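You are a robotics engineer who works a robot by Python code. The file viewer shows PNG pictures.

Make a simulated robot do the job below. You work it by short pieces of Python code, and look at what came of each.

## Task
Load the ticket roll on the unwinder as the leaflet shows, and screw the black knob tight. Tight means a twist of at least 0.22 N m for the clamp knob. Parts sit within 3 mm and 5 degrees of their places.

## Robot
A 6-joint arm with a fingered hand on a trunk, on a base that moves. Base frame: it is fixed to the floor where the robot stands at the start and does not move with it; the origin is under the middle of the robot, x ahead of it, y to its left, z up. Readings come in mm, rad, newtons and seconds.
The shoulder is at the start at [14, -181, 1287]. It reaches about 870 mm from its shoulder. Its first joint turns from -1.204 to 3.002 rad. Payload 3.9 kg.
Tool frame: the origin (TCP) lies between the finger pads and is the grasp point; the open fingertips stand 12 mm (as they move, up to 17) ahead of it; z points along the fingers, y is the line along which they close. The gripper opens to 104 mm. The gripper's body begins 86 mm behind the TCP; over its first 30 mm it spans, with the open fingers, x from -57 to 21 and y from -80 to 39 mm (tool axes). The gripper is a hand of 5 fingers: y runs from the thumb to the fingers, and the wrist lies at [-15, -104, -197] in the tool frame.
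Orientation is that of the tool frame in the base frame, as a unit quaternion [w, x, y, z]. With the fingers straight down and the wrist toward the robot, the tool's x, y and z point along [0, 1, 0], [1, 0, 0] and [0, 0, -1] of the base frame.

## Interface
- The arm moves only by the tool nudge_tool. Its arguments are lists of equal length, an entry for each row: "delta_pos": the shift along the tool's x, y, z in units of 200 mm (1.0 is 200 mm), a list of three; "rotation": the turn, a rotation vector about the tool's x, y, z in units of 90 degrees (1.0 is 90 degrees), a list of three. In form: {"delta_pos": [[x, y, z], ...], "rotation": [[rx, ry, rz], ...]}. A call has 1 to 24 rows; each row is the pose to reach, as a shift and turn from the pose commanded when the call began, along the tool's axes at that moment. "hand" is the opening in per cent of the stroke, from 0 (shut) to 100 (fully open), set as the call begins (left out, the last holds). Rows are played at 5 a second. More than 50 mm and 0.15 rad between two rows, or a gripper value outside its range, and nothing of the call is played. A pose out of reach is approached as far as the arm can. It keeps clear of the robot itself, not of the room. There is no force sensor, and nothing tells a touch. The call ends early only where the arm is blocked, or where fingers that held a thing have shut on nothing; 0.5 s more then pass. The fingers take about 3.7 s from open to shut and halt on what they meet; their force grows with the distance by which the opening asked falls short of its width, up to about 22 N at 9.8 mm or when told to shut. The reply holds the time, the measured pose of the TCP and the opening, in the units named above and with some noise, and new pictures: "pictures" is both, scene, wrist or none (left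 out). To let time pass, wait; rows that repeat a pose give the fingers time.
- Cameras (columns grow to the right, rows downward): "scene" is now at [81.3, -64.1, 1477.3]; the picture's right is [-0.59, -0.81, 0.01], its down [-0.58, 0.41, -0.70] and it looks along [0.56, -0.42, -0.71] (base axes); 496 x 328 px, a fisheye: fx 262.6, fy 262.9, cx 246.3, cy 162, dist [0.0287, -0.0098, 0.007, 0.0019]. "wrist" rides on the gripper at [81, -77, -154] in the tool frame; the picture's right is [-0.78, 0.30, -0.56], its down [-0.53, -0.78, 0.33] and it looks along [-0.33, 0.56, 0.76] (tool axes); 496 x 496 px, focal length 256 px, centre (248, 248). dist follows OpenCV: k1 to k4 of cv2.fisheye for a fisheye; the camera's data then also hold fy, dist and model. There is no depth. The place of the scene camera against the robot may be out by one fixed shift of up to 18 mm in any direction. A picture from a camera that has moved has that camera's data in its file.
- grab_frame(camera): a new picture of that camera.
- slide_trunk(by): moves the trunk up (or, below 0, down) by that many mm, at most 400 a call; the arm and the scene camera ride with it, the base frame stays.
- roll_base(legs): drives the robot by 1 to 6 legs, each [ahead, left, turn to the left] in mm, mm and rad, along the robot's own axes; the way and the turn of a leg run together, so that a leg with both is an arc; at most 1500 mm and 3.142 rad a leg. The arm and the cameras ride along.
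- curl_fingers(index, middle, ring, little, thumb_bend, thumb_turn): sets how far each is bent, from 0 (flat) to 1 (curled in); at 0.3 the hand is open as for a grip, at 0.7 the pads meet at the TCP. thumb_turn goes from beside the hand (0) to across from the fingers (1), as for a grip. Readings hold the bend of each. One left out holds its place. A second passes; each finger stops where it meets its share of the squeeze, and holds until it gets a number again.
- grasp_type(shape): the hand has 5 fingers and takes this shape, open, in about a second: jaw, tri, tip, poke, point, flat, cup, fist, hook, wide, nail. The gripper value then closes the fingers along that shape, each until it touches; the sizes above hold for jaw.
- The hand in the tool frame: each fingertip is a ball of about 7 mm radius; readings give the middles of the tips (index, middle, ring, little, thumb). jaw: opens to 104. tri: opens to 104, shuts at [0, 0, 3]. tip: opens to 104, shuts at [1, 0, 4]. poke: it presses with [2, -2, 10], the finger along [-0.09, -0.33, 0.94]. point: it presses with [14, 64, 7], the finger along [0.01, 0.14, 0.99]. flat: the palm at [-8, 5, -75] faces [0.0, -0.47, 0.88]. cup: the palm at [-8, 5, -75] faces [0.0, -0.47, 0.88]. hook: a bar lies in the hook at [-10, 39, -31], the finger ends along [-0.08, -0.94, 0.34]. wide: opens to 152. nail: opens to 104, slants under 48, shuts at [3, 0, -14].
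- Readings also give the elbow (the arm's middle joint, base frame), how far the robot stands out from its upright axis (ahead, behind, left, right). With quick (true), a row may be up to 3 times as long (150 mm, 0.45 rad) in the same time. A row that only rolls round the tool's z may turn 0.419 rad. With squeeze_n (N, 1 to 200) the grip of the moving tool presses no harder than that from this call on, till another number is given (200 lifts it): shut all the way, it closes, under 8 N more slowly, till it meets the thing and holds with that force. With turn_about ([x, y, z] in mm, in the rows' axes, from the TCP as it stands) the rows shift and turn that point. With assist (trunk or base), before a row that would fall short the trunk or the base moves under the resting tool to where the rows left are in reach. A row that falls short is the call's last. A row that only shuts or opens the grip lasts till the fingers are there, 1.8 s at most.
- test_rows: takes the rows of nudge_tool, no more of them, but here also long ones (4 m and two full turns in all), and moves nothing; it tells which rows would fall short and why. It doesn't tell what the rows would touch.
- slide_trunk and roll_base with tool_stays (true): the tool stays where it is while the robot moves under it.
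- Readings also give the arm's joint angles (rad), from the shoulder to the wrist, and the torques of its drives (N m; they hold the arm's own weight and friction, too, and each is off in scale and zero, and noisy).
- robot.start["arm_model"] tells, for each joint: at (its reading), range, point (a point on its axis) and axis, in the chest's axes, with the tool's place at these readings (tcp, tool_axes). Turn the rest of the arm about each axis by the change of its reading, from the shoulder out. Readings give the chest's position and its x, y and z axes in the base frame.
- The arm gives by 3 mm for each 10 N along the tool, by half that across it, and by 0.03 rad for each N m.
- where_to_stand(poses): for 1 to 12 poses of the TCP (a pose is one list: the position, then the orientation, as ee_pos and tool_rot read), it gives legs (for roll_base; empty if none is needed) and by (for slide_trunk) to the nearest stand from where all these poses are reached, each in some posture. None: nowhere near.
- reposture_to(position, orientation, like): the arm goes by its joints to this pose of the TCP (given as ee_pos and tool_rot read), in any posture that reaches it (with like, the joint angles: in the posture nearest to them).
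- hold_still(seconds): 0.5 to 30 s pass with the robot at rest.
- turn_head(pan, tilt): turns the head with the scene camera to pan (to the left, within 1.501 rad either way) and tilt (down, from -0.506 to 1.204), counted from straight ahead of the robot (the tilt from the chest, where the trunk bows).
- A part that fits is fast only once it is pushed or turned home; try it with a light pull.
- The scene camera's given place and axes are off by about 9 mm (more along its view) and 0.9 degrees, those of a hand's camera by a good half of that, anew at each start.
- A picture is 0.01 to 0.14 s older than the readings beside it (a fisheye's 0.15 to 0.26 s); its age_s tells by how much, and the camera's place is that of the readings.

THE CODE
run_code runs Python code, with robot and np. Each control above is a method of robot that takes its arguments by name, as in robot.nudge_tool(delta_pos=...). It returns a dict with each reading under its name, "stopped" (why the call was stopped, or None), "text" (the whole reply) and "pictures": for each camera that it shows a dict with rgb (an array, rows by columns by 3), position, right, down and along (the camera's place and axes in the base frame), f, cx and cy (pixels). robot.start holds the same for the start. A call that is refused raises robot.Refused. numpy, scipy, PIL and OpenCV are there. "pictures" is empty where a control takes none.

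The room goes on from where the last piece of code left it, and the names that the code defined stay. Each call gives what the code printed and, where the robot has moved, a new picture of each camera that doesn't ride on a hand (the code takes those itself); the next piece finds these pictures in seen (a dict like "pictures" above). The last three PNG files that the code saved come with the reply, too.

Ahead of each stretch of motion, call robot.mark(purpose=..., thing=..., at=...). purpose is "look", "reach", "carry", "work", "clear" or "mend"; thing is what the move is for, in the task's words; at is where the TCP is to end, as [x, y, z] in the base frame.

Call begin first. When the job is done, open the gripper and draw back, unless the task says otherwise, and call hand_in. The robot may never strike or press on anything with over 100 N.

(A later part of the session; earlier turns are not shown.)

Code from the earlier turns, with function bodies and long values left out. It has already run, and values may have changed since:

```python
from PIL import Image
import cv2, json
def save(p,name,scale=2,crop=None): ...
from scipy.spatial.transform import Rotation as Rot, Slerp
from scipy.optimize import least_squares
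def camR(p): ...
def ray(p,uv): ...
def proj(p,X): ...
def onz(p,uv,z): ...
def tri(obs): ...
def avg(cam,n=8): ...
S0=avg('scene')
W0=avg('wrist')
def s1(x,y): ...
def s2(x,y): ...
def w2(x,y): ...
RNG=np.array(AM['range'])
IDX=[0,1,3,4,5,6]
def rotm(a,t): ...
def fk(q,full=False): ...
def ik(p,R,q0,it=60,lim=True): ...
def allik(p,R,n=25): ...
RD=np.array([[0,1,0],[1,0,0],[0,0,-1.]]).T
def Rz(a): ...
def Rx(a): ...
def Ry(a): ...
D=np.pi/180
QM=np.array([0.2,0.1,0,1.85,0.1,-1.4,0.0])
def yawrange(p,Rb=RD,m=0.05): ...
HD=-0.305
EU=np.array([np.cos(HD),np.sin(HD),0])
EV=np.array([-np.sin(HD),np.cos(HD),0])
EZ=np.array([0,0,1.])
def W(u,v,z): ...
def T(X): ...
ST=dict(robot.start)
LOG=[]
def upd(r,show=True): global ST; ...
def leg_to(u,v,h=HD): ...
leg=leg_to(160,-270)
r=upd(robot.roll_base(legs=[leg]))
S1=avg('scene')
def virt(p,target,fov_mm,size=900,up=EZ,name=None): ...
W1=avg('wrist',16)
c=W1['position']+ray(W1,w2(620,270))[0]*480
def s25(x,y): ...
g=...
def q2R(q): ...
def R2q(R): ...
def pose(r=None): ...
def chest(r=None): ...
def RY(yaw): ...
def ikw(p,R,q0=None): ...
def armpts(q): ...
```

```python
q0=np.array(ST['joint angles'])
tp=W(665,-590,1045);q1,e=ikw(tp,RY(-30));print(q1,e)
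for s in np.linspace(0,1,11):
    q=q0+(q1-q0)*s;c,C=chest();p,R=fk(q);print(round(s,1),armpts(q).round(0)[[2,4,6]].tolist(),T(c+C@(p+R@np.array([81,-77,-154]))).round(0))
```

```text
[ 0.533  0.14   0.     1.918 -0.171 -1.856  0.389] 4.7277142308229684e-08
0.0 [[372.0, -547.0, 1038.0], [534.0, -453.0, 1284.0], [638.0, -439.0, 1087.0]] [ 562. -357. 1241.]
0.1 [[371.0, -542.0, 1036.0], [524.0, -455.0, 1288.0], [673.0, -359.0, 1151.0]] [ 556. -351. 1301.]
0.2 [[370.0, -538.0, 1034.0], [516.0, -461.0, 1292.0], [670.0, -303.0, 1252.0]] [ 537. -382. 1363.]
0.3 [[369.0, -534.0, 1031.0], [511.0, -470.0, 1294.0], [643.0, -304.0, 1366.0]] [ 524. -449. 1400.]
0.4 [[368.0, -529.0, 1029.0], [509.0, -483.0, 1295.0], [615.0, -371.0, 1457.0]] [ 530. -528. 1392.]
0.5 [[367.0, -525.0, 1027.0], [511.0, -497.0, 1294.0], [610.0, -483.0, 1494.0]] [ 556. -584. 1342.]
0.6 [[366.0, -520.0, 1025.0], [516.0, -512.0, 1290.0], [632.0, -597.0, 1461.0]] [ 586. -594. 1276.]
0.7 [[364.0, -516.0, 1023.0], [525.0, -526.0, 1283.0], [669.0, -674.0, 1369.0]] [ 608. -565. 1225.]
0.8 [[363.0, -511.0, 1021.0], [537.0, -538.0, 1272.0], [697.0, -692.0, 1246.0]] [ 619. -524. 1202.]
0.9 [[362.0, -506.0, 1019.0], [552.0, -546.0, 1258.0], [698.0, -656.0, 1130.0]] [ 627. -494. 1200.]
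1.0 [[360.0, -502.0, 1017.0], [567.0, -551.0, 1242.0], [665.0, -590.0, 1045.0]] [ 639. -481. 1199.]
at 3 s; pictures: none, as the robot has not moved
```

```python
tp=W(660,-570,1045);q1,e=ikw(tp,RY(-30));print(q1,e)
robot.mark(purpose='reach',thing='washer for the unwinder',at=tp.tolist())
try:
    r=upd(robot.reposture_to(position=tp.tolist(),orientation=R2q(RY(-30)),like=q1.tolist()));print(r['text'])
    S2=avg('scene');W2=avg('wrist')
    save(S2,'s.png',2.5);save(W2,'w.png',2)
except robot.Refused as ex: print(ex)
```

```text
[ 0.529  0.063  0.     1.938 -0.252 -1.867  0.359] 6.168057549342348e-08
t 13.7 stopped None ee [458.3, -741.8, 1043.4] uvz [ 659.9 -569.9 1043.4] w 103.9 q [0.534, 0.052, 0.0, 1.939, -0.264, -1.873, 0.351] base [69.8, -307.1, -0.305] chest [44.4, -303.7, 1286.3]
time: 13.7
ee_pos: [458.3, -741.8, 1043.4]
tool_rot: [-0.002, 0.932, 0.363, -0.001]
gripper_width: 103.9
shape: jaw
bend: [0.3, 0.3, 0.3, 0.3, 0.3, 0.97]
fingertips: [[6.2, 58.6, 2.9], [-10.9, 58.2, 4.0], [-28.5, 59.4, 0.1], [-43.4, 56.8, -18.8], [0.5, -59.3, 2.1]]
joint angles: [0.534, 0.052, 0.0, 1.939, -0.264, -1.873, 0.351]
joint torques: [15.48, 2.31, -0.98, 4.91, -0.5, 0.9, 0.09]
elbow: [199.8, -561.1, 1013.6]
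trunk travel left (down, up): [-390.0, 67.0]
robot x, y, heading: [69.8, -307.1, -0.305]
stands out: [568.0, 318.0, 284.0, 370.0]
chest position: [44.4, -303.7, 1286.3]
chest axes: [[0.9529, -0.3028, -0.0143], [0.3029, 0.953, 0.0022], [0.0129, -0.0064, 0.9999]]
head pan, tilt: [-0.627, 0.78]
at 14 s; pictures: scene, s.png, w.png
```

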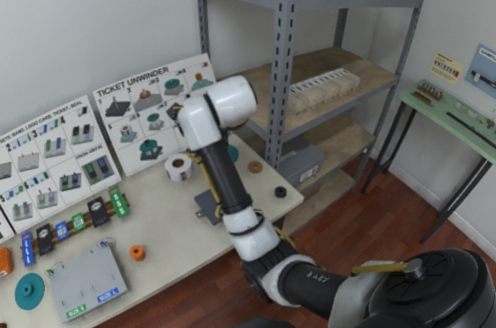

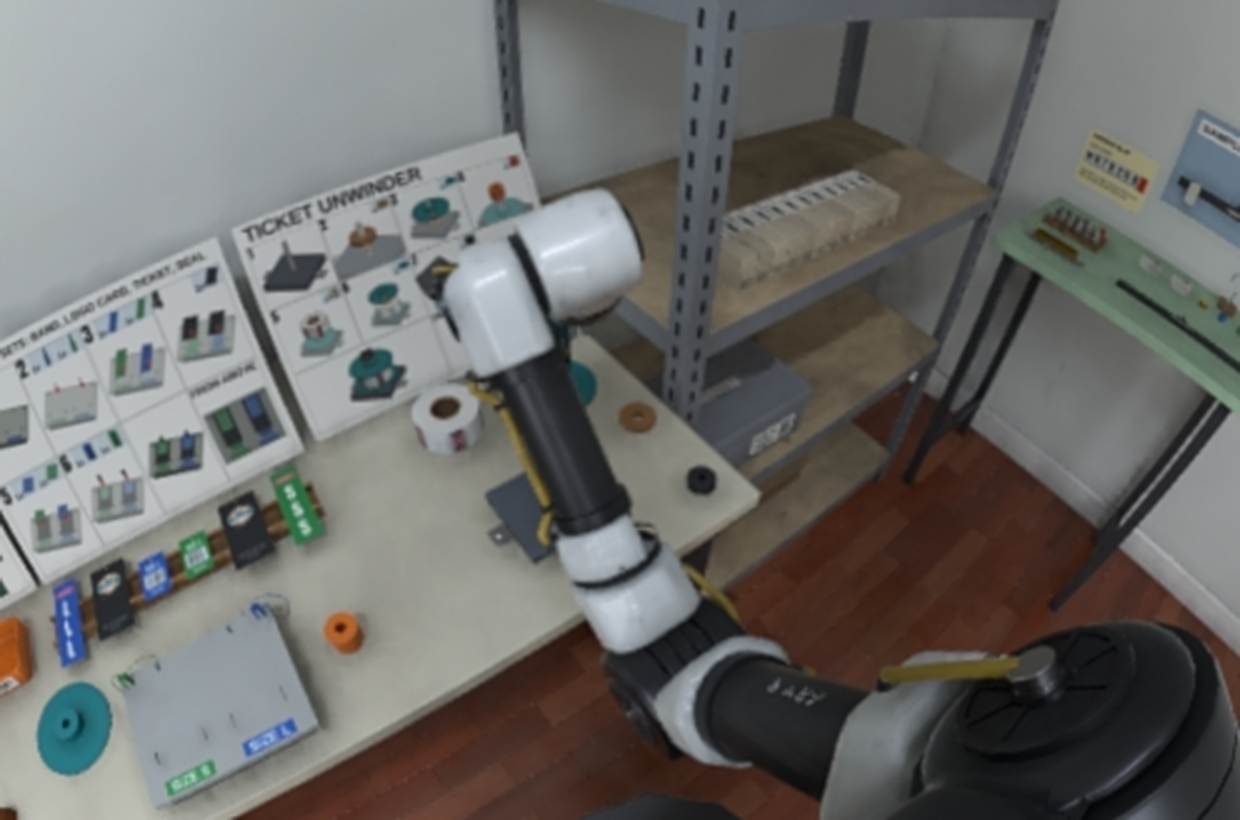

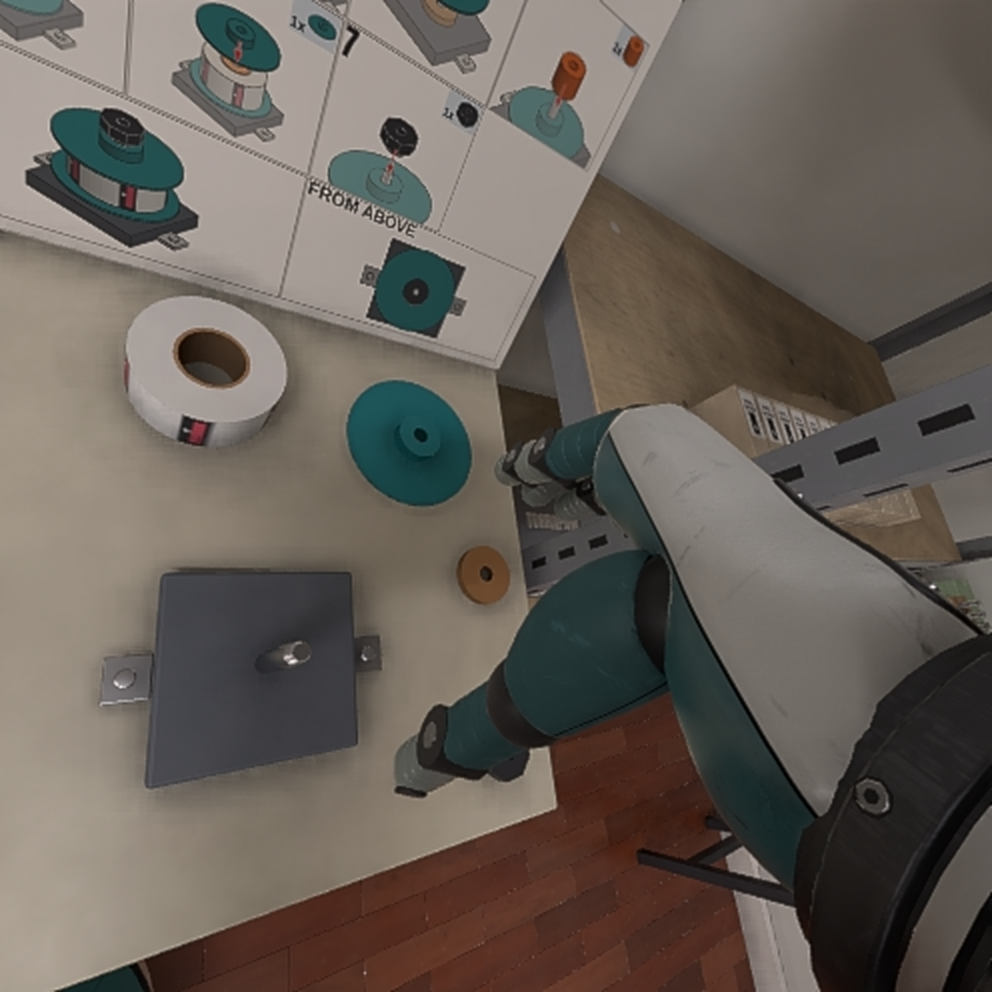

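```python
W2=avg('wrist',16)
save(W2,'a.png',7,(40,270,200,410));save(W2,'b.png',6,(50,135,280,315));save(W2,'c.png',4,(0,0,340,190))
```

```text
at 14 s; pictures: a.png, b.png, c.png
```

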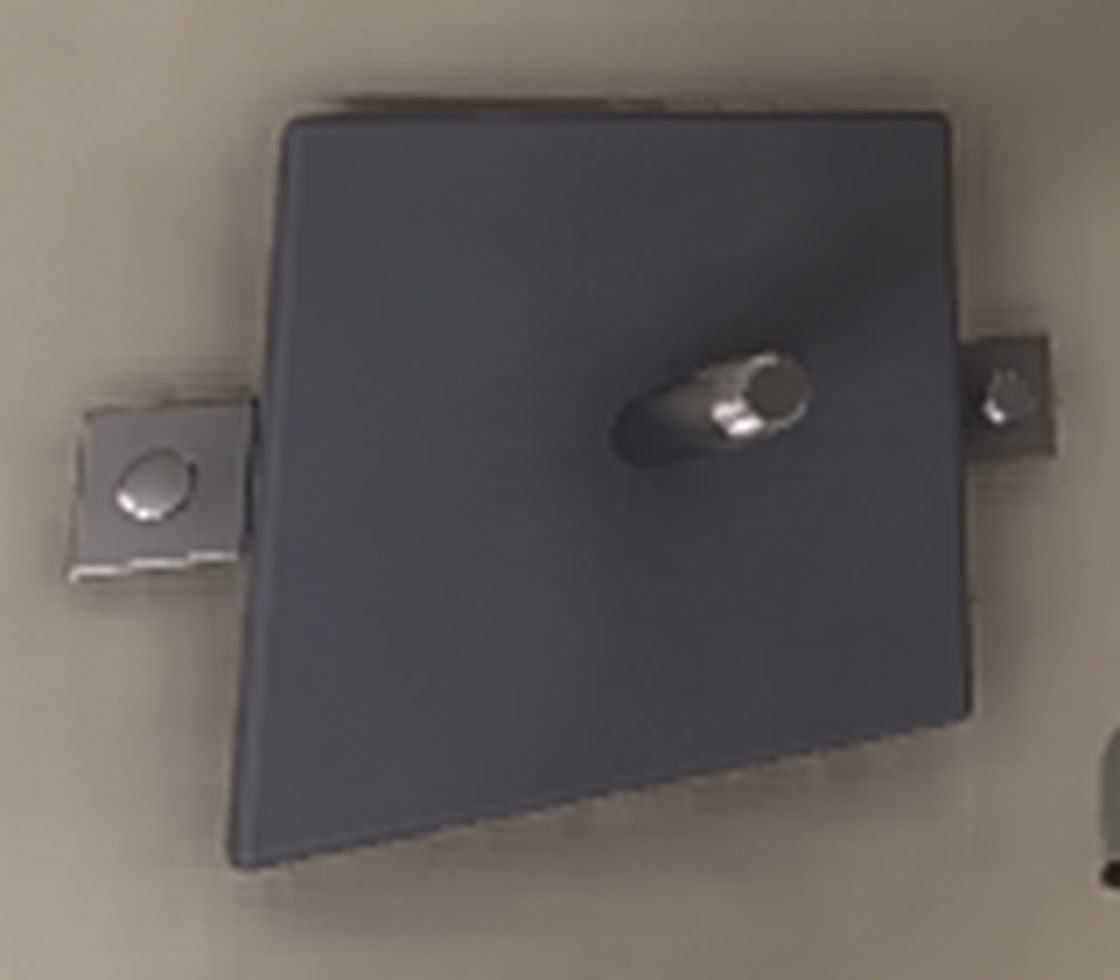

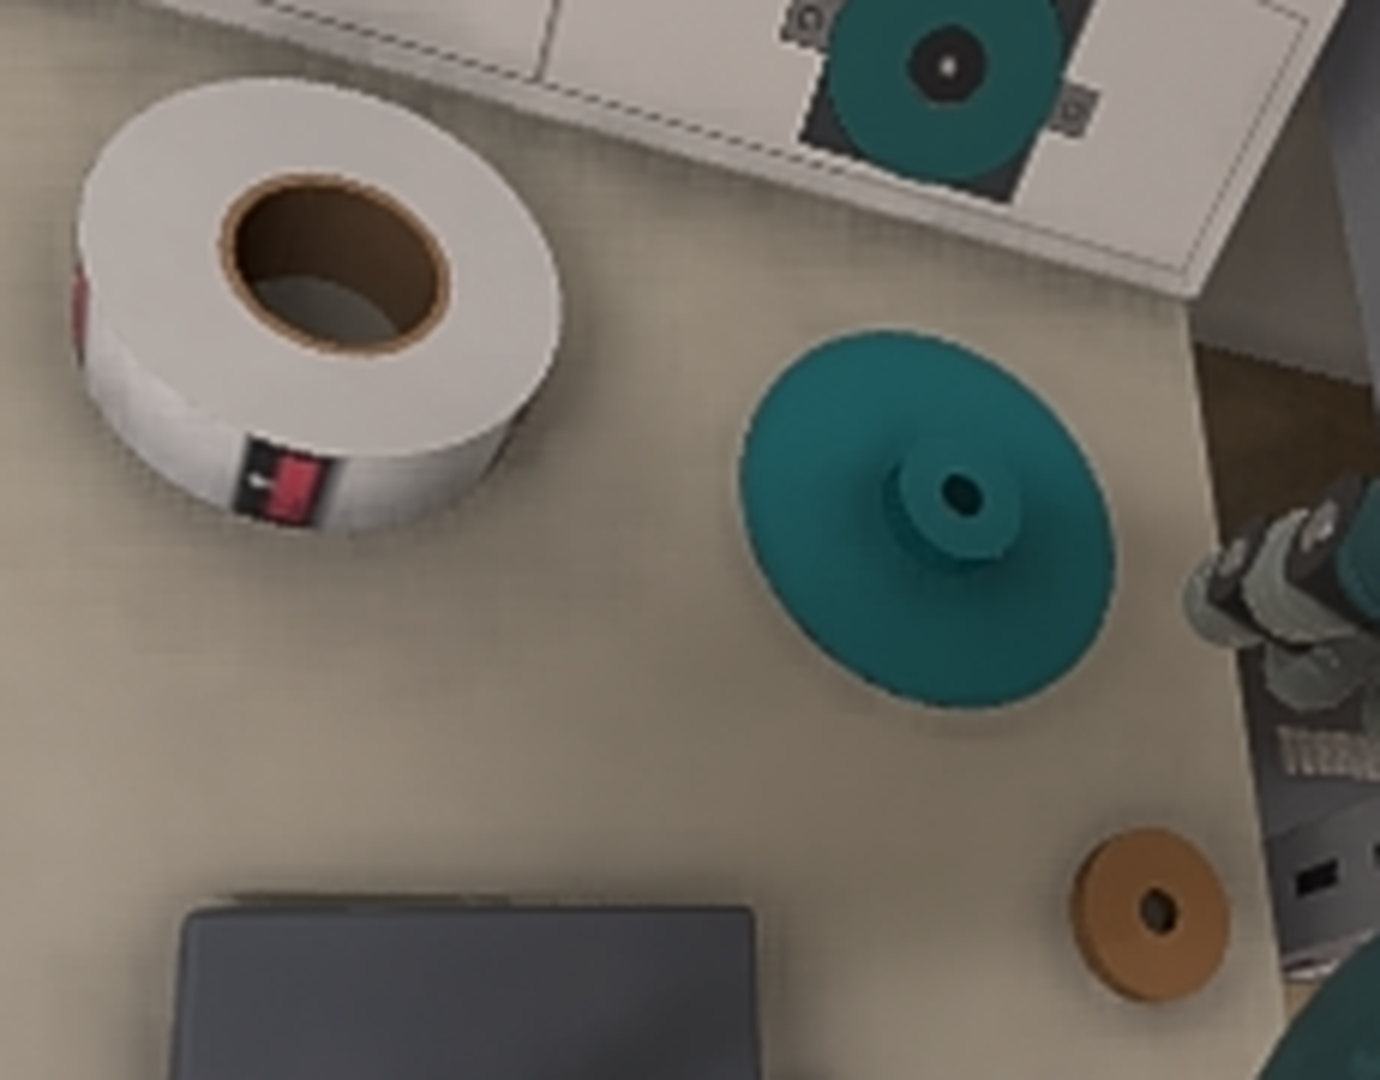

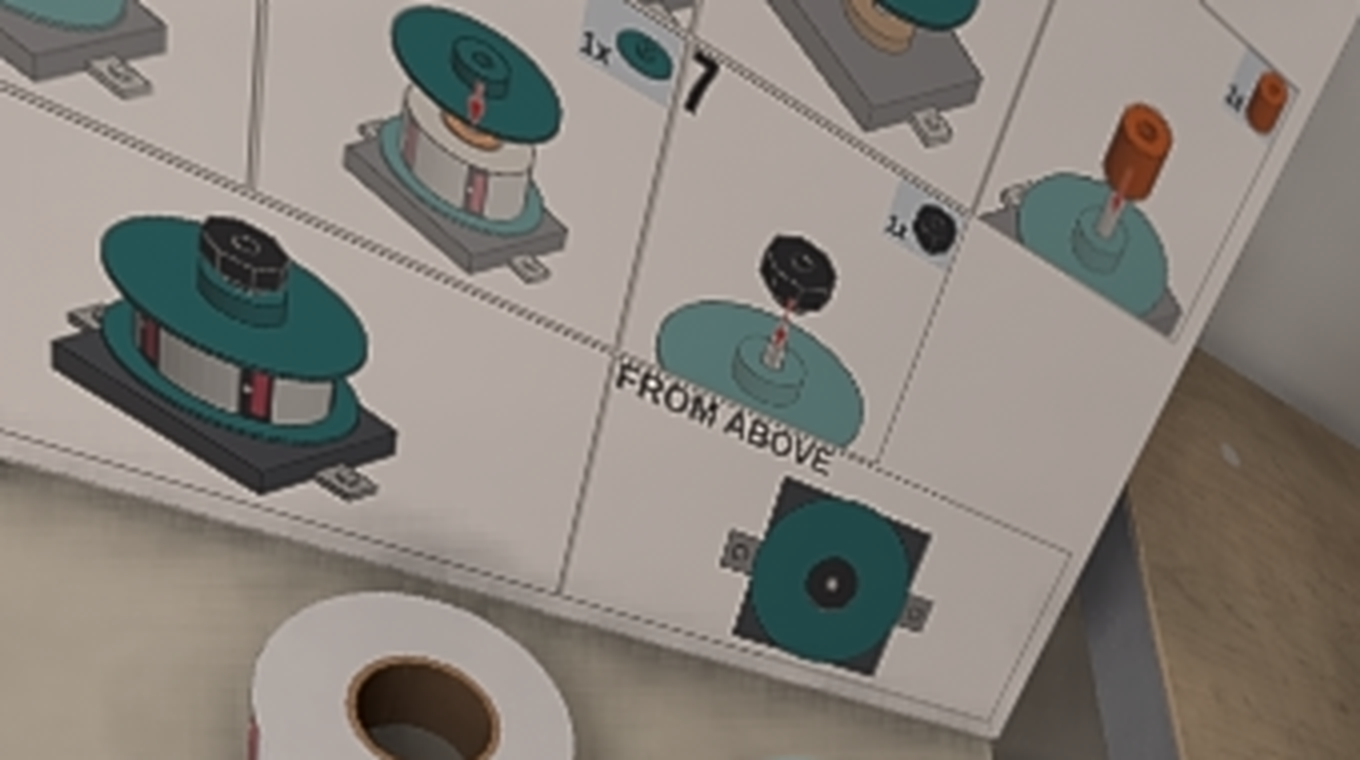

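```python
ms=[];Rs=[]
for rr,Wp in((robot.start,W0),(LOG[0],W1),(LOG[1],W2)):
    p,R=pose(rr);ms.append(R.T@(Wp['position']-p));Rs.append(R.T@camR(Wp))
print(ms)
MP=np.array([81,-77,-153.5]);MR=Rot.from_matrix(Rs).mean().as_matrix();print(MR)
def orth(R): return Rot.from_matrix(R).as_matrix()
def toolpose(p):
    R=orth(camR(p))@MR.T; return p['position']-R@MP,R
def corr(p,c):
    R=orth(camR(p)); q=dict(p); R2=R@cv2.Rodrigues(np.array(c[3:6])*D)[0]
    q['position']=p['position']+R@c[:3]; q['right'],q['down'],q['along']=R2.T
    if len(c)>6:q['f']=p['f']+c[6]
    return q
def cp(s,ox,oy): return lambda x,y: np.array([x/s-.5+ox,y/s-.5+oy])
A2=cp(7,40,270);A1=cp(6,150,270);B2=cp(6,50,135);C2=cp(4,0,0)
OBS={'sptop':[(S0,s2(538,442)),(S1,s25(543,462)),(W1,A1(532,418)),(W2,A2(776,388))],
'boltL':[(S0,s2(455,534)),(S1,s25(498,537)),(W1,A1(126,330)),(W2,A2(157,483))],
'boltR':[(S1,s25(595,483)),(W2,A2(1008,394))],
'pFL':[(S0,s2(441,488)),(S1,s25(486,494)),(W1,A1(282,152)),(W2,A2(293,120))],
'pFR':[(S1,s25(562,454)),(W1,A1(590,326)),(W2,A2(948,115))],
'pNL':[(S0,s2(500,563)),(S1,s25(536,555)),(W1,A1(88,575)),(W2,A2(243,868))],
'pNR':[(S0,s2(597,538)),(S1,s25(613,510)),(W2,A2(970,716))],
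'tableFR':[(S0,s2(770,568)),(S2,s25(761,493)),(W1,A1(826,1243)),(W2,w2(556,809))],
'knob':[(S0,s2(707,526)),(S2,s25(702,476)),(W1,A1(773,982))],
'disc2':[(S0,s2(528,383)),(S1,s25(555,379)),(W1,A1(828,88)),(W2,B2(961,495))],
'washer':[(S0,s2(628,446)),(S2,s25(637,415)),(W2,B2(1158,911))],
'roll':[(S0,s2(394,378)),(S2,s25(445,407)),(W1,w2(476,467)),(W2,B2(335,264))],
'orange':[(W0,w2(603,738)),(S1,s25(339,628)),(W1,w2(15,520))],
'discL':[(S0,s1(598,645)),(W0,w2(376,407)),(S1,s25(65,724))],
'sizeS':[(S0,s1(808,722)),(W0,w2(398,637)),(S1,s25(190,778))],
'blk':[(S0,s1(265,711)),(W0,w2(97,94))],'gold':[(S0,s1(279,662)),(W0,w2(172,96))],
'leafTR':[(S0,s2(523,72)),(S1,s25(516,133)),(W1,w2(874,353))],
'leafBL':[(S1,s25(318,441)),(W1,w2(349,318))],
'leafBR':[(S0,s2(555,333)),(W2,w2(497,368))],
'lknob':[(S0,s2(418,218)),(W1,w2(646,376)),(W2,w2(399,136))],
'lcore':[(S0,s2(488,137)),(S2,s25(497,191)),(W1,w2(776,376)),(W2,w2(569,75))],
'lcore2':[(S0,s2(514,104)),(S2,s25(513,161)),(W1,w2(828,374)),(W2,w2(633,51))],
'lknob2':[(S0,s2(447,187)),(W1,w2(696,378)),(W2,w2(467,114))],
}
names=list(OBS)
def isS(p): return p.get('model')=='fisheye'
def res(x):
    cw,cs=x[:6],x[6:12];X=x[12:].reshape(-1,3);r=[cw[:3]/4,cw[3:]/0.4,cs[:3]/12,cs[3:]/0.8]
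    cache={}
    for n,Xi in zip(names,X):
        for p,uv in OBS[n]:
            if id(p) not in cache: cache[id(p)]=corr(p,cs if isS(p) else cw)
            r.append((proj(cache[id(p)],Xi)[0]-uv)/0.4)
    return np.concatenate(r)
x0=np.r_[np.zeros(12),np.concatenate([tri(OBS[n])[0] for n in names])]
so=least_squares(res,x0,loss='soft_l1');x=so.x;sd=np.sqrt(np.diag(np.linalg.inv(so.jac.T@so.jac)))
CW,CS=x[:6],x[6:12];print(CW,sd[:6],'\n',CS,sd[6:12],np.std(so.fun))
for n,Xi in zip(names,x[12:].reshape(-1,3)): print(n,T(Xi).round(1),[np.round(proj(corr(p,CS if isS(p) else CW),Xi)[0]-uv,1).tolist() for p,uv in OBS[n]])
```

```text
[array([  80.817,  -76.417, -152.978]), array([  81.742,  -77.682, -152.398]), array([  82.104,  -77.155, -153.692])]
[[-0.776 -0.536 -0.333]
 [ 0.297 -0.775  0.558]
 [-0.557  0.334  0.76 ]]
[ 0.39  -0.204 -0.447 -0.137  0.843 -0.472] [2.411 2.037 3.127 0.209 0.157 0.139] 
 [-14.426   2.201   5.22   -0.029   0.228  -0.031] [2.273 3.948 3.109 0.223 0.157 0.119] 0.8489669893041647
sptop [ 653.4 -532.8  934.2] [[0.4, 0.2], [0.0, -0.7], [-0.2, -0.1], [-0.0, 0.0]]
boltL [ 653.5 -465.2  844.3] [[-0.2, 0.3], [0.5, -0.1], [0.2, -0.7], [-0.0, 0.3]]
boltR [ 654.9 -602.1  842.9] [[0.6, -0.3], [-0.2, -0.0]]
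pFL [ 707.8 -478.8  855.7] [[-0.1, -1.0], [-0.3, 0.1], [-0.5, 0.1], [0.2, -0.0]]
pFR [ 708.8 -588.1  853.8] [[0.0, -0.1], [0.0, 0.2], [-0.1, -0.1]]
pNL [ 598.8 -479.5  856.5] [[0.3, 0.1], [-0.8, 1.5], [0.3, -0.2], [0.1, 0.1]]
pNR [ 599.8 -586.7  857.6] [[0.6, -0.6], [0.0, 0.5], [-0.1, -0.1]]
tableFR [ 523.  -752.1  839.9] [[0.1, -0.2], [-0.2, 0.8], [-0.1, 0.1], [0.2, -0.2]]
knob [ 573.9 -697.4  862. ] [[-0.1, 0.0], [-0.1, 1.0], [0.3, -0.0]]
disc2 [ 824.6 -650.9  856.2] [[-0.2, 0.1], [-0.2, 0.3], [0.3, 0.6], [-0.1, -0.3]]
washer [ 708.1 -703.7  851.7] [[0.0, -0.2], [0.0, 0.3], [0.0, -0.0]]
roll [ 839.5 -493.7  881.5] [[0.1, 0.1], [-0.2, 0.6], [0.3, 0.1], [-0.0, -0.1]]
orange [ 630.8 -260.7  871.9] [[0.1, -0.3], [0.1, -0.1], [-0.1, 0.1]]
discL [690.3  96.2 860.8] [[0.6, -0.9], [-0.7, -0.0], [-0.0, -0.2]]
sizeS [555.  -51.4 876.3] [[1.0, -0.8], [-0.6, -0.0], [-0.1, -0.2]]
blk [651.5 364.1 910.2] [[0.2, 0.2], [0.0, -0.1]]
gold [705.8 361.8 906. ] [[0.0, 0.0], [0.0, -0.0]]
leafTR [1060.6 -744.4 1114.4] [[-0.3, -0.4], [-0.6, -0.2], [-0.0, 0.7]]
leafBL [ 917.9 -329.6  852.5] [[-0.4, -0.1], [0.0, 0.1]]
leafBR [ 927.4 -758.3  838.5] [[-0.8, 0.0], [0.1, 0.1]]
lknob [ 992.5 -591.   970.8] [[0.1, 0.4], [-0.0, 0.1], [0.0, -0.1]]
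lcore [1030.1 -691.4 1047.2] [[0.2, -0.1], [-0.4, -0.0], [0.1, -0.2], [-0.0, 0.2]]
lcore2 [1046.1 -730.8 1077.8] [[0.0, 0.2], [0.1, -0.1], [0.1, 0.1], [-0.1, -0.1]]
lknob2 [1004.6 -630.  1000.6] [[0.1, 0.1], [0.2, -0.3], [-0.1, 0.1]]
at 14 s; pictures: none, as the robot has not moved
```

```python
from scipy.ndimage import map_coordinates, gaussian_filter1d
def cw(p): return corr(p,CS if isS(p) else CW)
def circ(c,r,n=72,axis=EZ,ang=None):
    a=np.arange(n)*2*np.pi/n if ang is None else ang
    e1=EU-axis*(EU@axis);e1/=np.linalg.norm(e1);e2=np.cross(axis,e1)
    return np.array(c)+r*(np.cos(a)[:,None]*e1+np.sin(a)[:,None]*e2)
def ortho(p,c,half,size=800,name=None,gain=1,grid=10):
    # top view on plane z=c[2]; up = +u, left = +v
    p=cw(p);g=(np.arange(size)-size/2+.5)*2*half/size;xx,yy=np.meshgrid(g,g)
    X=W(*c)-yy[...,None]*EU-xx[...,None]*EV
    uv=proj(p,X.reshape(-1,3)).reshape(size,size,2).astype(np.float32)
    im=np.clip(cv2.remap(p['rgb'],uv[...,0],uv[...,1],cv2.INTER_CUBIC)*float(gain),0,255).astype(np.uint8)
    if grid:
        for a in np.arange(-(half//grid)*grid,half,grid):
            for b in np.arange(-(half//grid)*grid,half,grid):
                cv2.circle(im,(int(round(size/2+a*size/2/half)),int(round(size/2+b*size/2/half))),2 if (a or b) else 3,(255,255,0) if (a or b) else (255,0,0),-1)
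    if name:Image.fromarray(im).save(name)
    return im
def overlay(p,curves,center,half=60,s=7,gain=1,raw=False):
    q=p if raw else cw(p);c=proj(q,center)[0] if len(center)==3 else center
    x0,y0=int(c[0]-half),int(c[1]-half)
    im=np.array(Image.fromarray(p['rgb']).crop((x0,y0,x0+2*half,y0+2*half)).resize((2*half*s,2*half*s),Image.BICUBIC))
    im=np.clip(im*float(gain),0,255).astype(np.uint8)
    cols=[(255,0,0),(0,255,0),(255,255,0),(255,0,255),(0,255,255),(255,255,255)]
    for i,cu in enumerate(curves):
        for uv in proj(q,cu): cv2.circle(im,(int(round((uv[0]-x0+.5)*s-.5)),int(round((uv[1]-y0+.5)*s-.5))),1,cols[i%6],-1)
    print('crop origin',x0,y0,'scale',s)
    return im
def edges(p,uv,nrm,k=2.5,thr=6):
    t=np.arange(-k-1,k+1.01,0.1);P=uv[:,None,:]+t[None,:,None]*nrm[:,None,:]
    v=np.stack([map_coordinates(p['rgb'][...,c].astype(float),[P[...,1],P[...,0]],order=3,mode='nearest') for c in range(3)],-1)
    g=np.linalg.norm(gaussian_filter1d(v,4,axis=1,order=1),axis=-1)*10
    g[:,:10]=0;g[:,-10:]=0;i=g.argmax(1);ok=(g.max(1)>thr)&(i>10)&(i<len(t)-11)
    ok&=(uv.min(1)>3)&(uv.max(1)<492)
    return P[np.arange(len(uv)),i],ok
def circ_edges(p,c,r,arc=(0,360),k=2.5,n=48,axis=EZ,thr=6):
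    a=np.linspace(arc[0],arc[1],n,endpoint=False)*D;q=cw(p)
    uv=proj(q,circ(c,r,ang=a,axis=axis));tg=proj(q,circ(c,r,ang=a+1e-3,axis=axis))-uv;tg/=np.linalg.norm(tg,axis=1,keepdims=True)
    e,ok=edges(p,uv,tg[:,::-1]*[1,-1],k,thr);return e[ok]
def circ_res(q,e,c,r,axis=EZ):
    d=ray(q,e);t=((c-q['position'])@axis)/(d@axis);X=q['position']+d*t[:,None]
    return (np.linalg.norm(X-c,axis=1)-r)*q['f']/t
def fitcirc(p,uvz,r,arc=(0,360),k=2.5,fixr=False,thr=6):
    u,v,z=uvz
    for it in range(3):
        e=circ_edges(p,W(u,v,z),r,arc,k if it==0 else min(k,1.5),thr=thr);q=cw(p)
        s=least_squares(lambda x:np.r_[circ_res(q,e,W(x[0],x[1],z),x[2]),(x[2]-r)*(100 if fixr else 0)],[u,v,r],loss='cauchy',f_scale=0.2);u,v,r=s.x
    return np.round([u,v,z,r,len(e),np.median(np.abs(s.fun))],2)
ims=[ortho(W2,(708,-704,850),30,450),ortho(W2,(824.6,-651,857),30,450,gain=1.6),ortho(W2,(839.5,-493.7,882),50,450),ortho(W2,(653.5,-533,934),15,450,gain=1.5,grid=5),ortho(W1,(630.8,-260.7,870),30,450),ortho(W1,(574,-697.4,860),30,450,gain=2)]
Image.fromarray(np.vstack([np.hstack(ims[:3]),np.hstack(ims[3:])])).save('a.png')
ortho(W2,(720,-720,840),150,900,'b.png',grid=50,gain=1.3)
print('discR',fitcirc(W2,(824.6,-651,843),52,k=4),'discL',fitcirc(W0,(690,96,843),52,k=5))
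# shelf post: vertical planes through its edges
for n,p,uvs in[('S0 L',S0,[s2(660,440),s2(785,5)]),('S0 R',S0,[s2(697,465),s2(848,5)]),('S2 L',S2,[s25(662,400),s25(686,30)]),('S2 R',S2,[s25(698,420),s25(741,30)]),('W2 L',W2,[w2(524,550),w2(990,367)]),('W2 R',W2,[w2(528,595),w2(990,470)])]:
    q=cw(p);d=T(ray(q,uvs));o=T(q['position']);print(n,o.round(0),[(o[0]+(-800-o[1])*k[0]/k[1]).round(1) for k in d],(d[:,0]/d[:,1]))
```

```text
discR [ 824.04 -651.29  843.     58.4    48.      0.24] discL [695.17  94.86 843.    58.35  48.     0.12]
S0 L [ 103.  -24. 1472.] [np.float64(750.9), np.float64(762.6)] [-0.834 -0.849]
S0 R [ 103.  -24. 1472.] [np.float64(689.6), np.float64(694.6)] [-0.755 -0.762]
S2 L [ 249. -328. 1472.] [np.float64(768.1), np.float64(771.2)] [-1.098 -1.104]
S2 R [ 249. -328. 1472.] [np.float64(689.1), np.float64(693.8)] [-0.931 -0.941]
W2 L [ 635. -461. 1198.] [np.float64(746.4), np.float64(743.6)] [-0.329 -0.321]
W2 R [ 635. -461. 1198.] [np.float64(699.8), np.float64(694.8)] [-0.192 -0.177]
at 14 s; pictures: a.png, b.png
```

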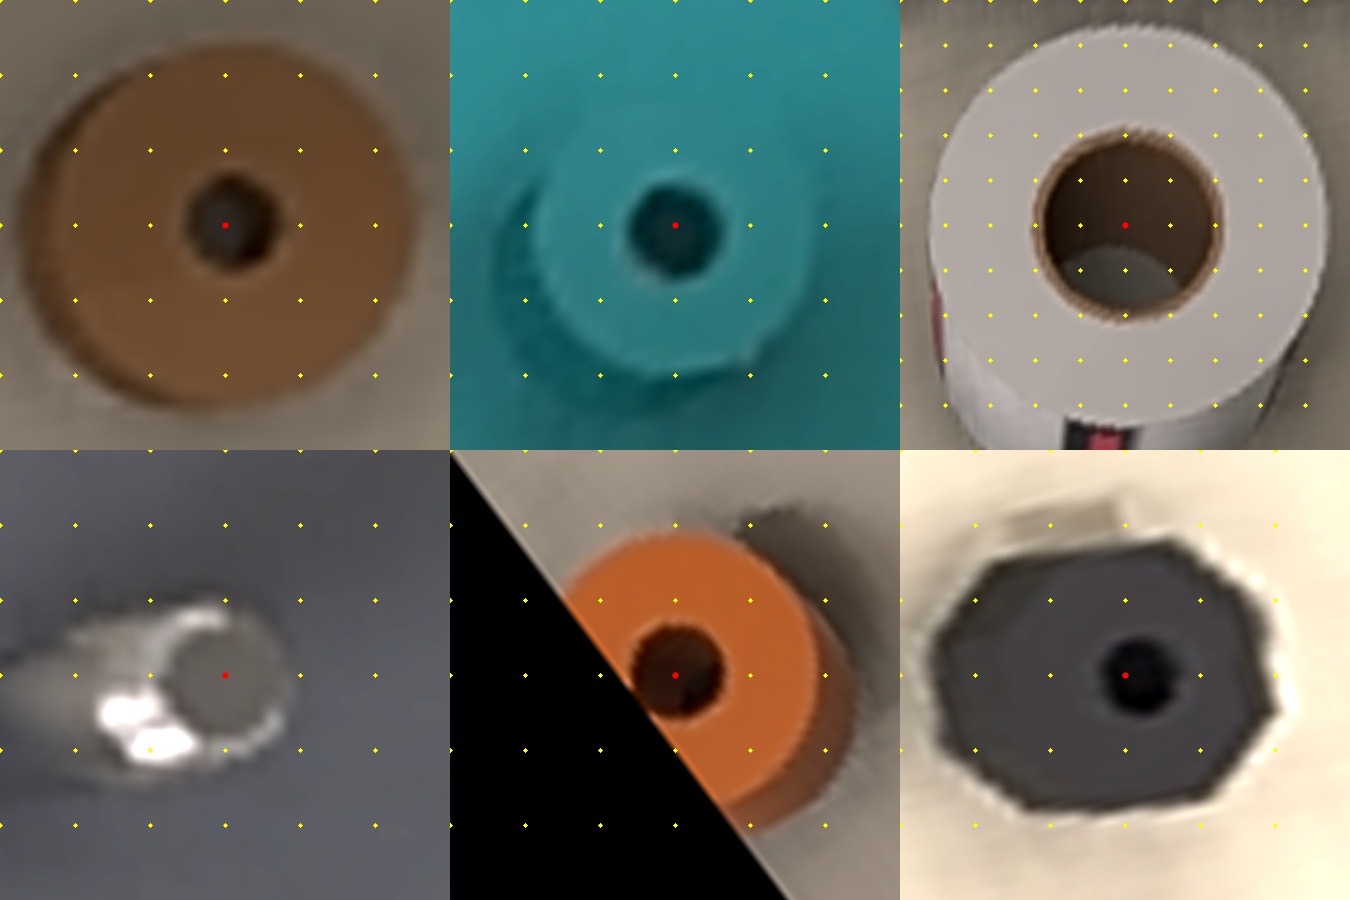

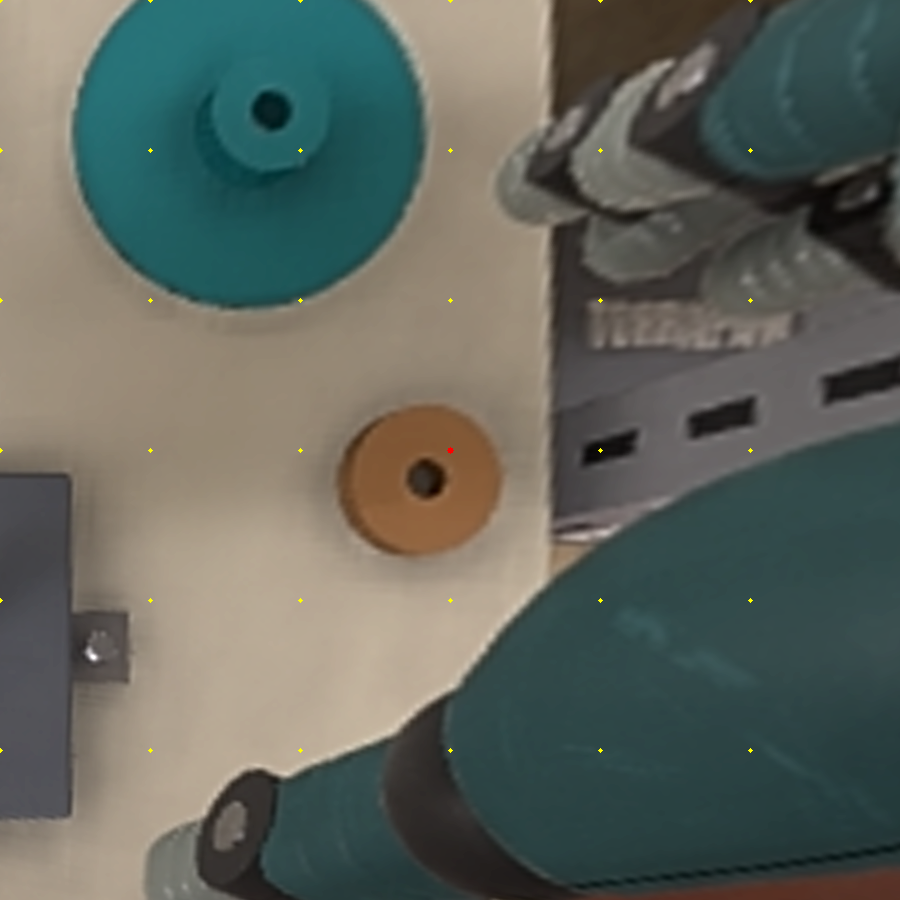

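```python
def tipsW(p,r=None):
    tp,R=toolpose(p);return tp+np.array((r or ST)['fingertips'])@R.T
def balls(p,r=None,rad=7):
    q=cw(p);o=[]
    for c in tipsW(p,r):
        a=c-q['position'];o.append(circ(c,rad,40,a/np.linalg.norm(a)))
    return o
im=overlay(W2,balls(W2),(245,310),100,6,gain=1.4);Image.fromarray(im).save('a.png')
CMD=[W(660,-570,1045),RY(-30)]
tp,R=toolpose(W2);print(T(tp),Rot.from_matrix(R@CMD[1].T).as_rotvec())
print(fitcirc(W2,(708.4,-704.7,850),6.5),fitcirc(W2,(708.4,-704.7,850),24,(-150,20)),fitcirc(W2,(708.4,-704.7,840),24,(40,190)))
print(fitcirc(W2,(839.5,-494.5,882),19.5),fitcirc(W2,(839.5,-494.5,882),44,(-90,90)),fitcirc(W2,(839.5,-494.5,840),44,(110,230),k=4))
```

```text
crop origin 145 210 scale 6
[ 660.545 -568.861 1043.597] [0.003 0.002 0.001]
[ 708.19 -705.01  850.      6.26   48.      0.1 ] [ 708.21 -705.39  850.     24.06   48.      0.11] [ 708.57 -706.6   840.     24.15   48.      0.07]
[ 838.96 -495.8   882.     20.27   45.      0.16] [ 839.84 -494.55  882.     44.02   48.      0.08] [ 839.51 -493.43  840.     42.37   45.      0.09]
at 14 s; pictures: a.png
```

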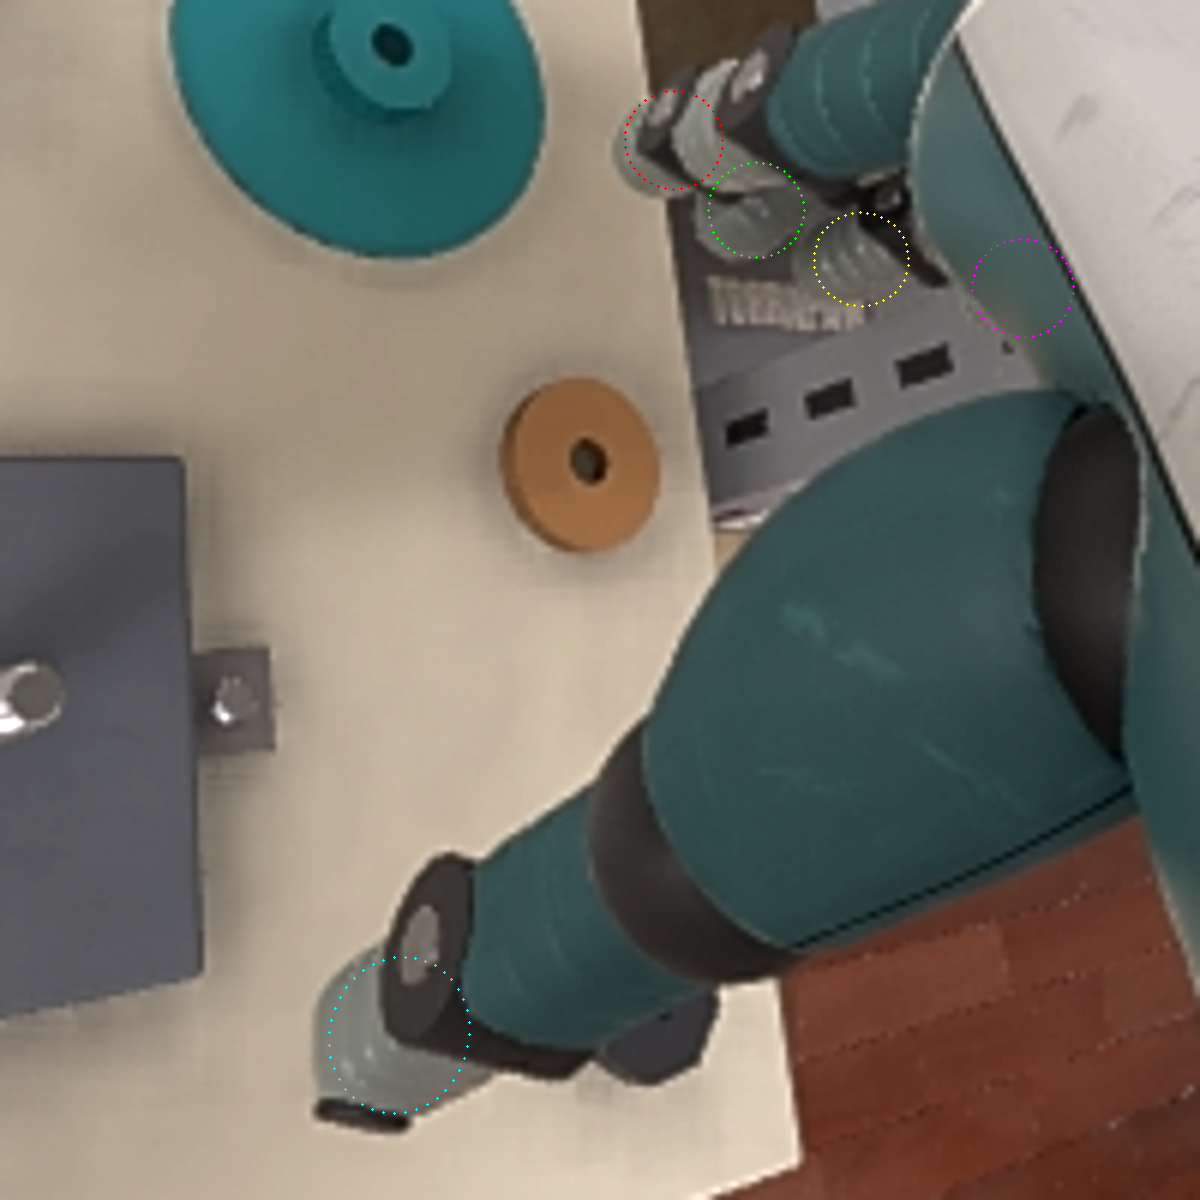

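```python
def path(wps,vmax=38,wmax=0.12,acc=12,blend=30,vend=0):
    P=[CMD[0]]+[np.array(w[0],float) for w in wps];Rs=[CMD[1]]+[w[1] for w in wps]
    L=[max(np.linalg.norm(P[i+1]-P[i]),Rot.from_matrix(Rs[i].T@Rs[i+1]).magnitude()*vmax/wmax,1e-3) for i in range(len(wps))]
    s=np.r_[0,np.cumsum(L)];P=np.array(P)
    rv=np.array([Rot.from_matrix(Rs[0].T@R).as_rotvec() for R in Rs]);Y=np.c_[P,rv]
    def lin(t): return np.array([np.interp(t,s,Y[:,k]) for k in range(6)])
    def at(t):
        for i in range(1,len(s)-1):
            b=min(blend,L[i-1]/2,L[i]/2)
            if abs(t-s[i])<b:
                a=(t-s[i]+b)/(2*b);return (1-a)**2*lin(s[i]-b)+2*a*(1-a)*Y[i]+a*a*lin(s[i]+b)
        return lin(t)
    n=1
    while True:
        k=np.arange(n);st=np.minimum(vmax,np.minimum(acc*(k+.7),acc*(n-k-.3)+vend))
        if st.sum()>=s[-1]:break
        n+=1
    ts=np.cumsum(st)/st.sum()*s[-1]
    return [(y[:3],Rs[0]@Rot.from_rotvec(y[3:]).as_matrix()) for y in map(at,ts)]
def rows(ps):
    return dict(delta_pos=[(CMD[1].T@(p-CMD[0])/200).tolist() for p,R in ps],rotation=[(Rot.from_matrix(CMD[1].T@R).as_rotvec()/(np.pi/2)).tolist() for p,R in ps])
def check(ps):
    q=np.array(ST['joint angles']);m=9
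    for p,R in ps:
        q,e=ikw(p,R,q);mm=np.min(np.minimum(q-RNG[:,0],RNG[:,1]-q)[IDX]);m=min(m,mm)
        if e>1e-3: print('IK fail',T(p),q);return False
    print('rows',len(ps),'min joint margin',round(m,2));return True
def play(ps,show=True,**kw):
    for i in range(0,len(ps),24):
        ch=ps[i:i+24];r=upd(robot.nudge_tool(**rows(ch),**kw),show)
        if r['stopped']: print(r['text']);CMD[:]=pose(r);return r
        CMD[:]=[ch[-1][0].copy(),ch[-1][1].copy()]
    return r
def go(wps,hand=None,sq=None,**kw):
    ps=path(wps,**kw);assert check(ps);k={}
    if hand is not None:k['hand']=hand
    if sq is not None:k['squeeze_n']=sq
    return play(ps,**k)
def look(n=10,show=True):
    p=avg('wrist',n);tp,R=toolpose(p);p['st']=LOG[-1]
    if show:print('tool uvz',T(tp).round(2),'err',T(tp-CMD[0]).round(2),'rot err deg',(T(Rot.from_matrix(R@CMD[1].T).as_rotvec())/D).round(2),'tips',ST['fingertips'],'tq',ST['joint torques'])
    return p
# lean: top of the hand toward tool +x (left), about the closing line
def RT(yaw,lean=0): return RY(yaw)@Ry(-lean*D)
Rw=RT(-5,5);print(T(-Rw[:,2]))
tgt=W(708,-690,915)
robot.mark(purpose='reach',thing='washer',at=W(708,-703,857).tolist())
upd(robot.grasp_type(shape='tri'));print(ST['fingertips'],ST['bend'])
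go([(W(700,-675,1000),RT(-10,4)),(tgt,Rw)],hand=60,blend=45)
W3=look();save(W3,'w.png',2)
```

```text
[0.008 0.087 0.996]
t 14.6 stopped None ee [458.2, -742.0, 1043.4] uvz [ 659.9 -570.2 1043.4] w 102.3 q [0.534, 0.052, 0.0, 1.939, -0.264, -1.873, 0.351] base [69.8, -307.1, -0.305] chest [44.4, -303.7, 1286.3]
[[7.5, 58.3, 3.2], [-8.9, 59.2, 3.6], [-24.7, -6.8, -53.2], [-35.6, -9.0, -56.4], [0.5, -59.3, 2.1]] [0.31, 0.3, 0.94, 0.93, 0.3, 0.97]
rows 9 min joint margin 0.15
t 16.9 stopped None ee [468.7, -872.8, 915.4] uvz [ 709.2 -691.8  915.4] w 61.7 q [0.415, 0.442, 0.0, 1.539, 0.319, -1.299, 0.035] base [69.8, -307.1, -0.305] chest [43.3, -305.6, 1286.8]
tool uvz [ 708.68 -691.22  914.35] err [ 0.68 -1.22 -0.65] rot err deg [ 0.1  -0.15 -0.16] tips [[8.7, 37.9, 4.1], [-9.1, 38.5, 4.2], [-24.9, -7.0, -55.1], [-36.2, -8.2, -61.7], [0.1, -38.8, 3.7]] tq [14.19, 12.4, -1.15, 6.36, -0.47, 1.06, 0.14]
at 17 s; pictures: scene, w.png
```

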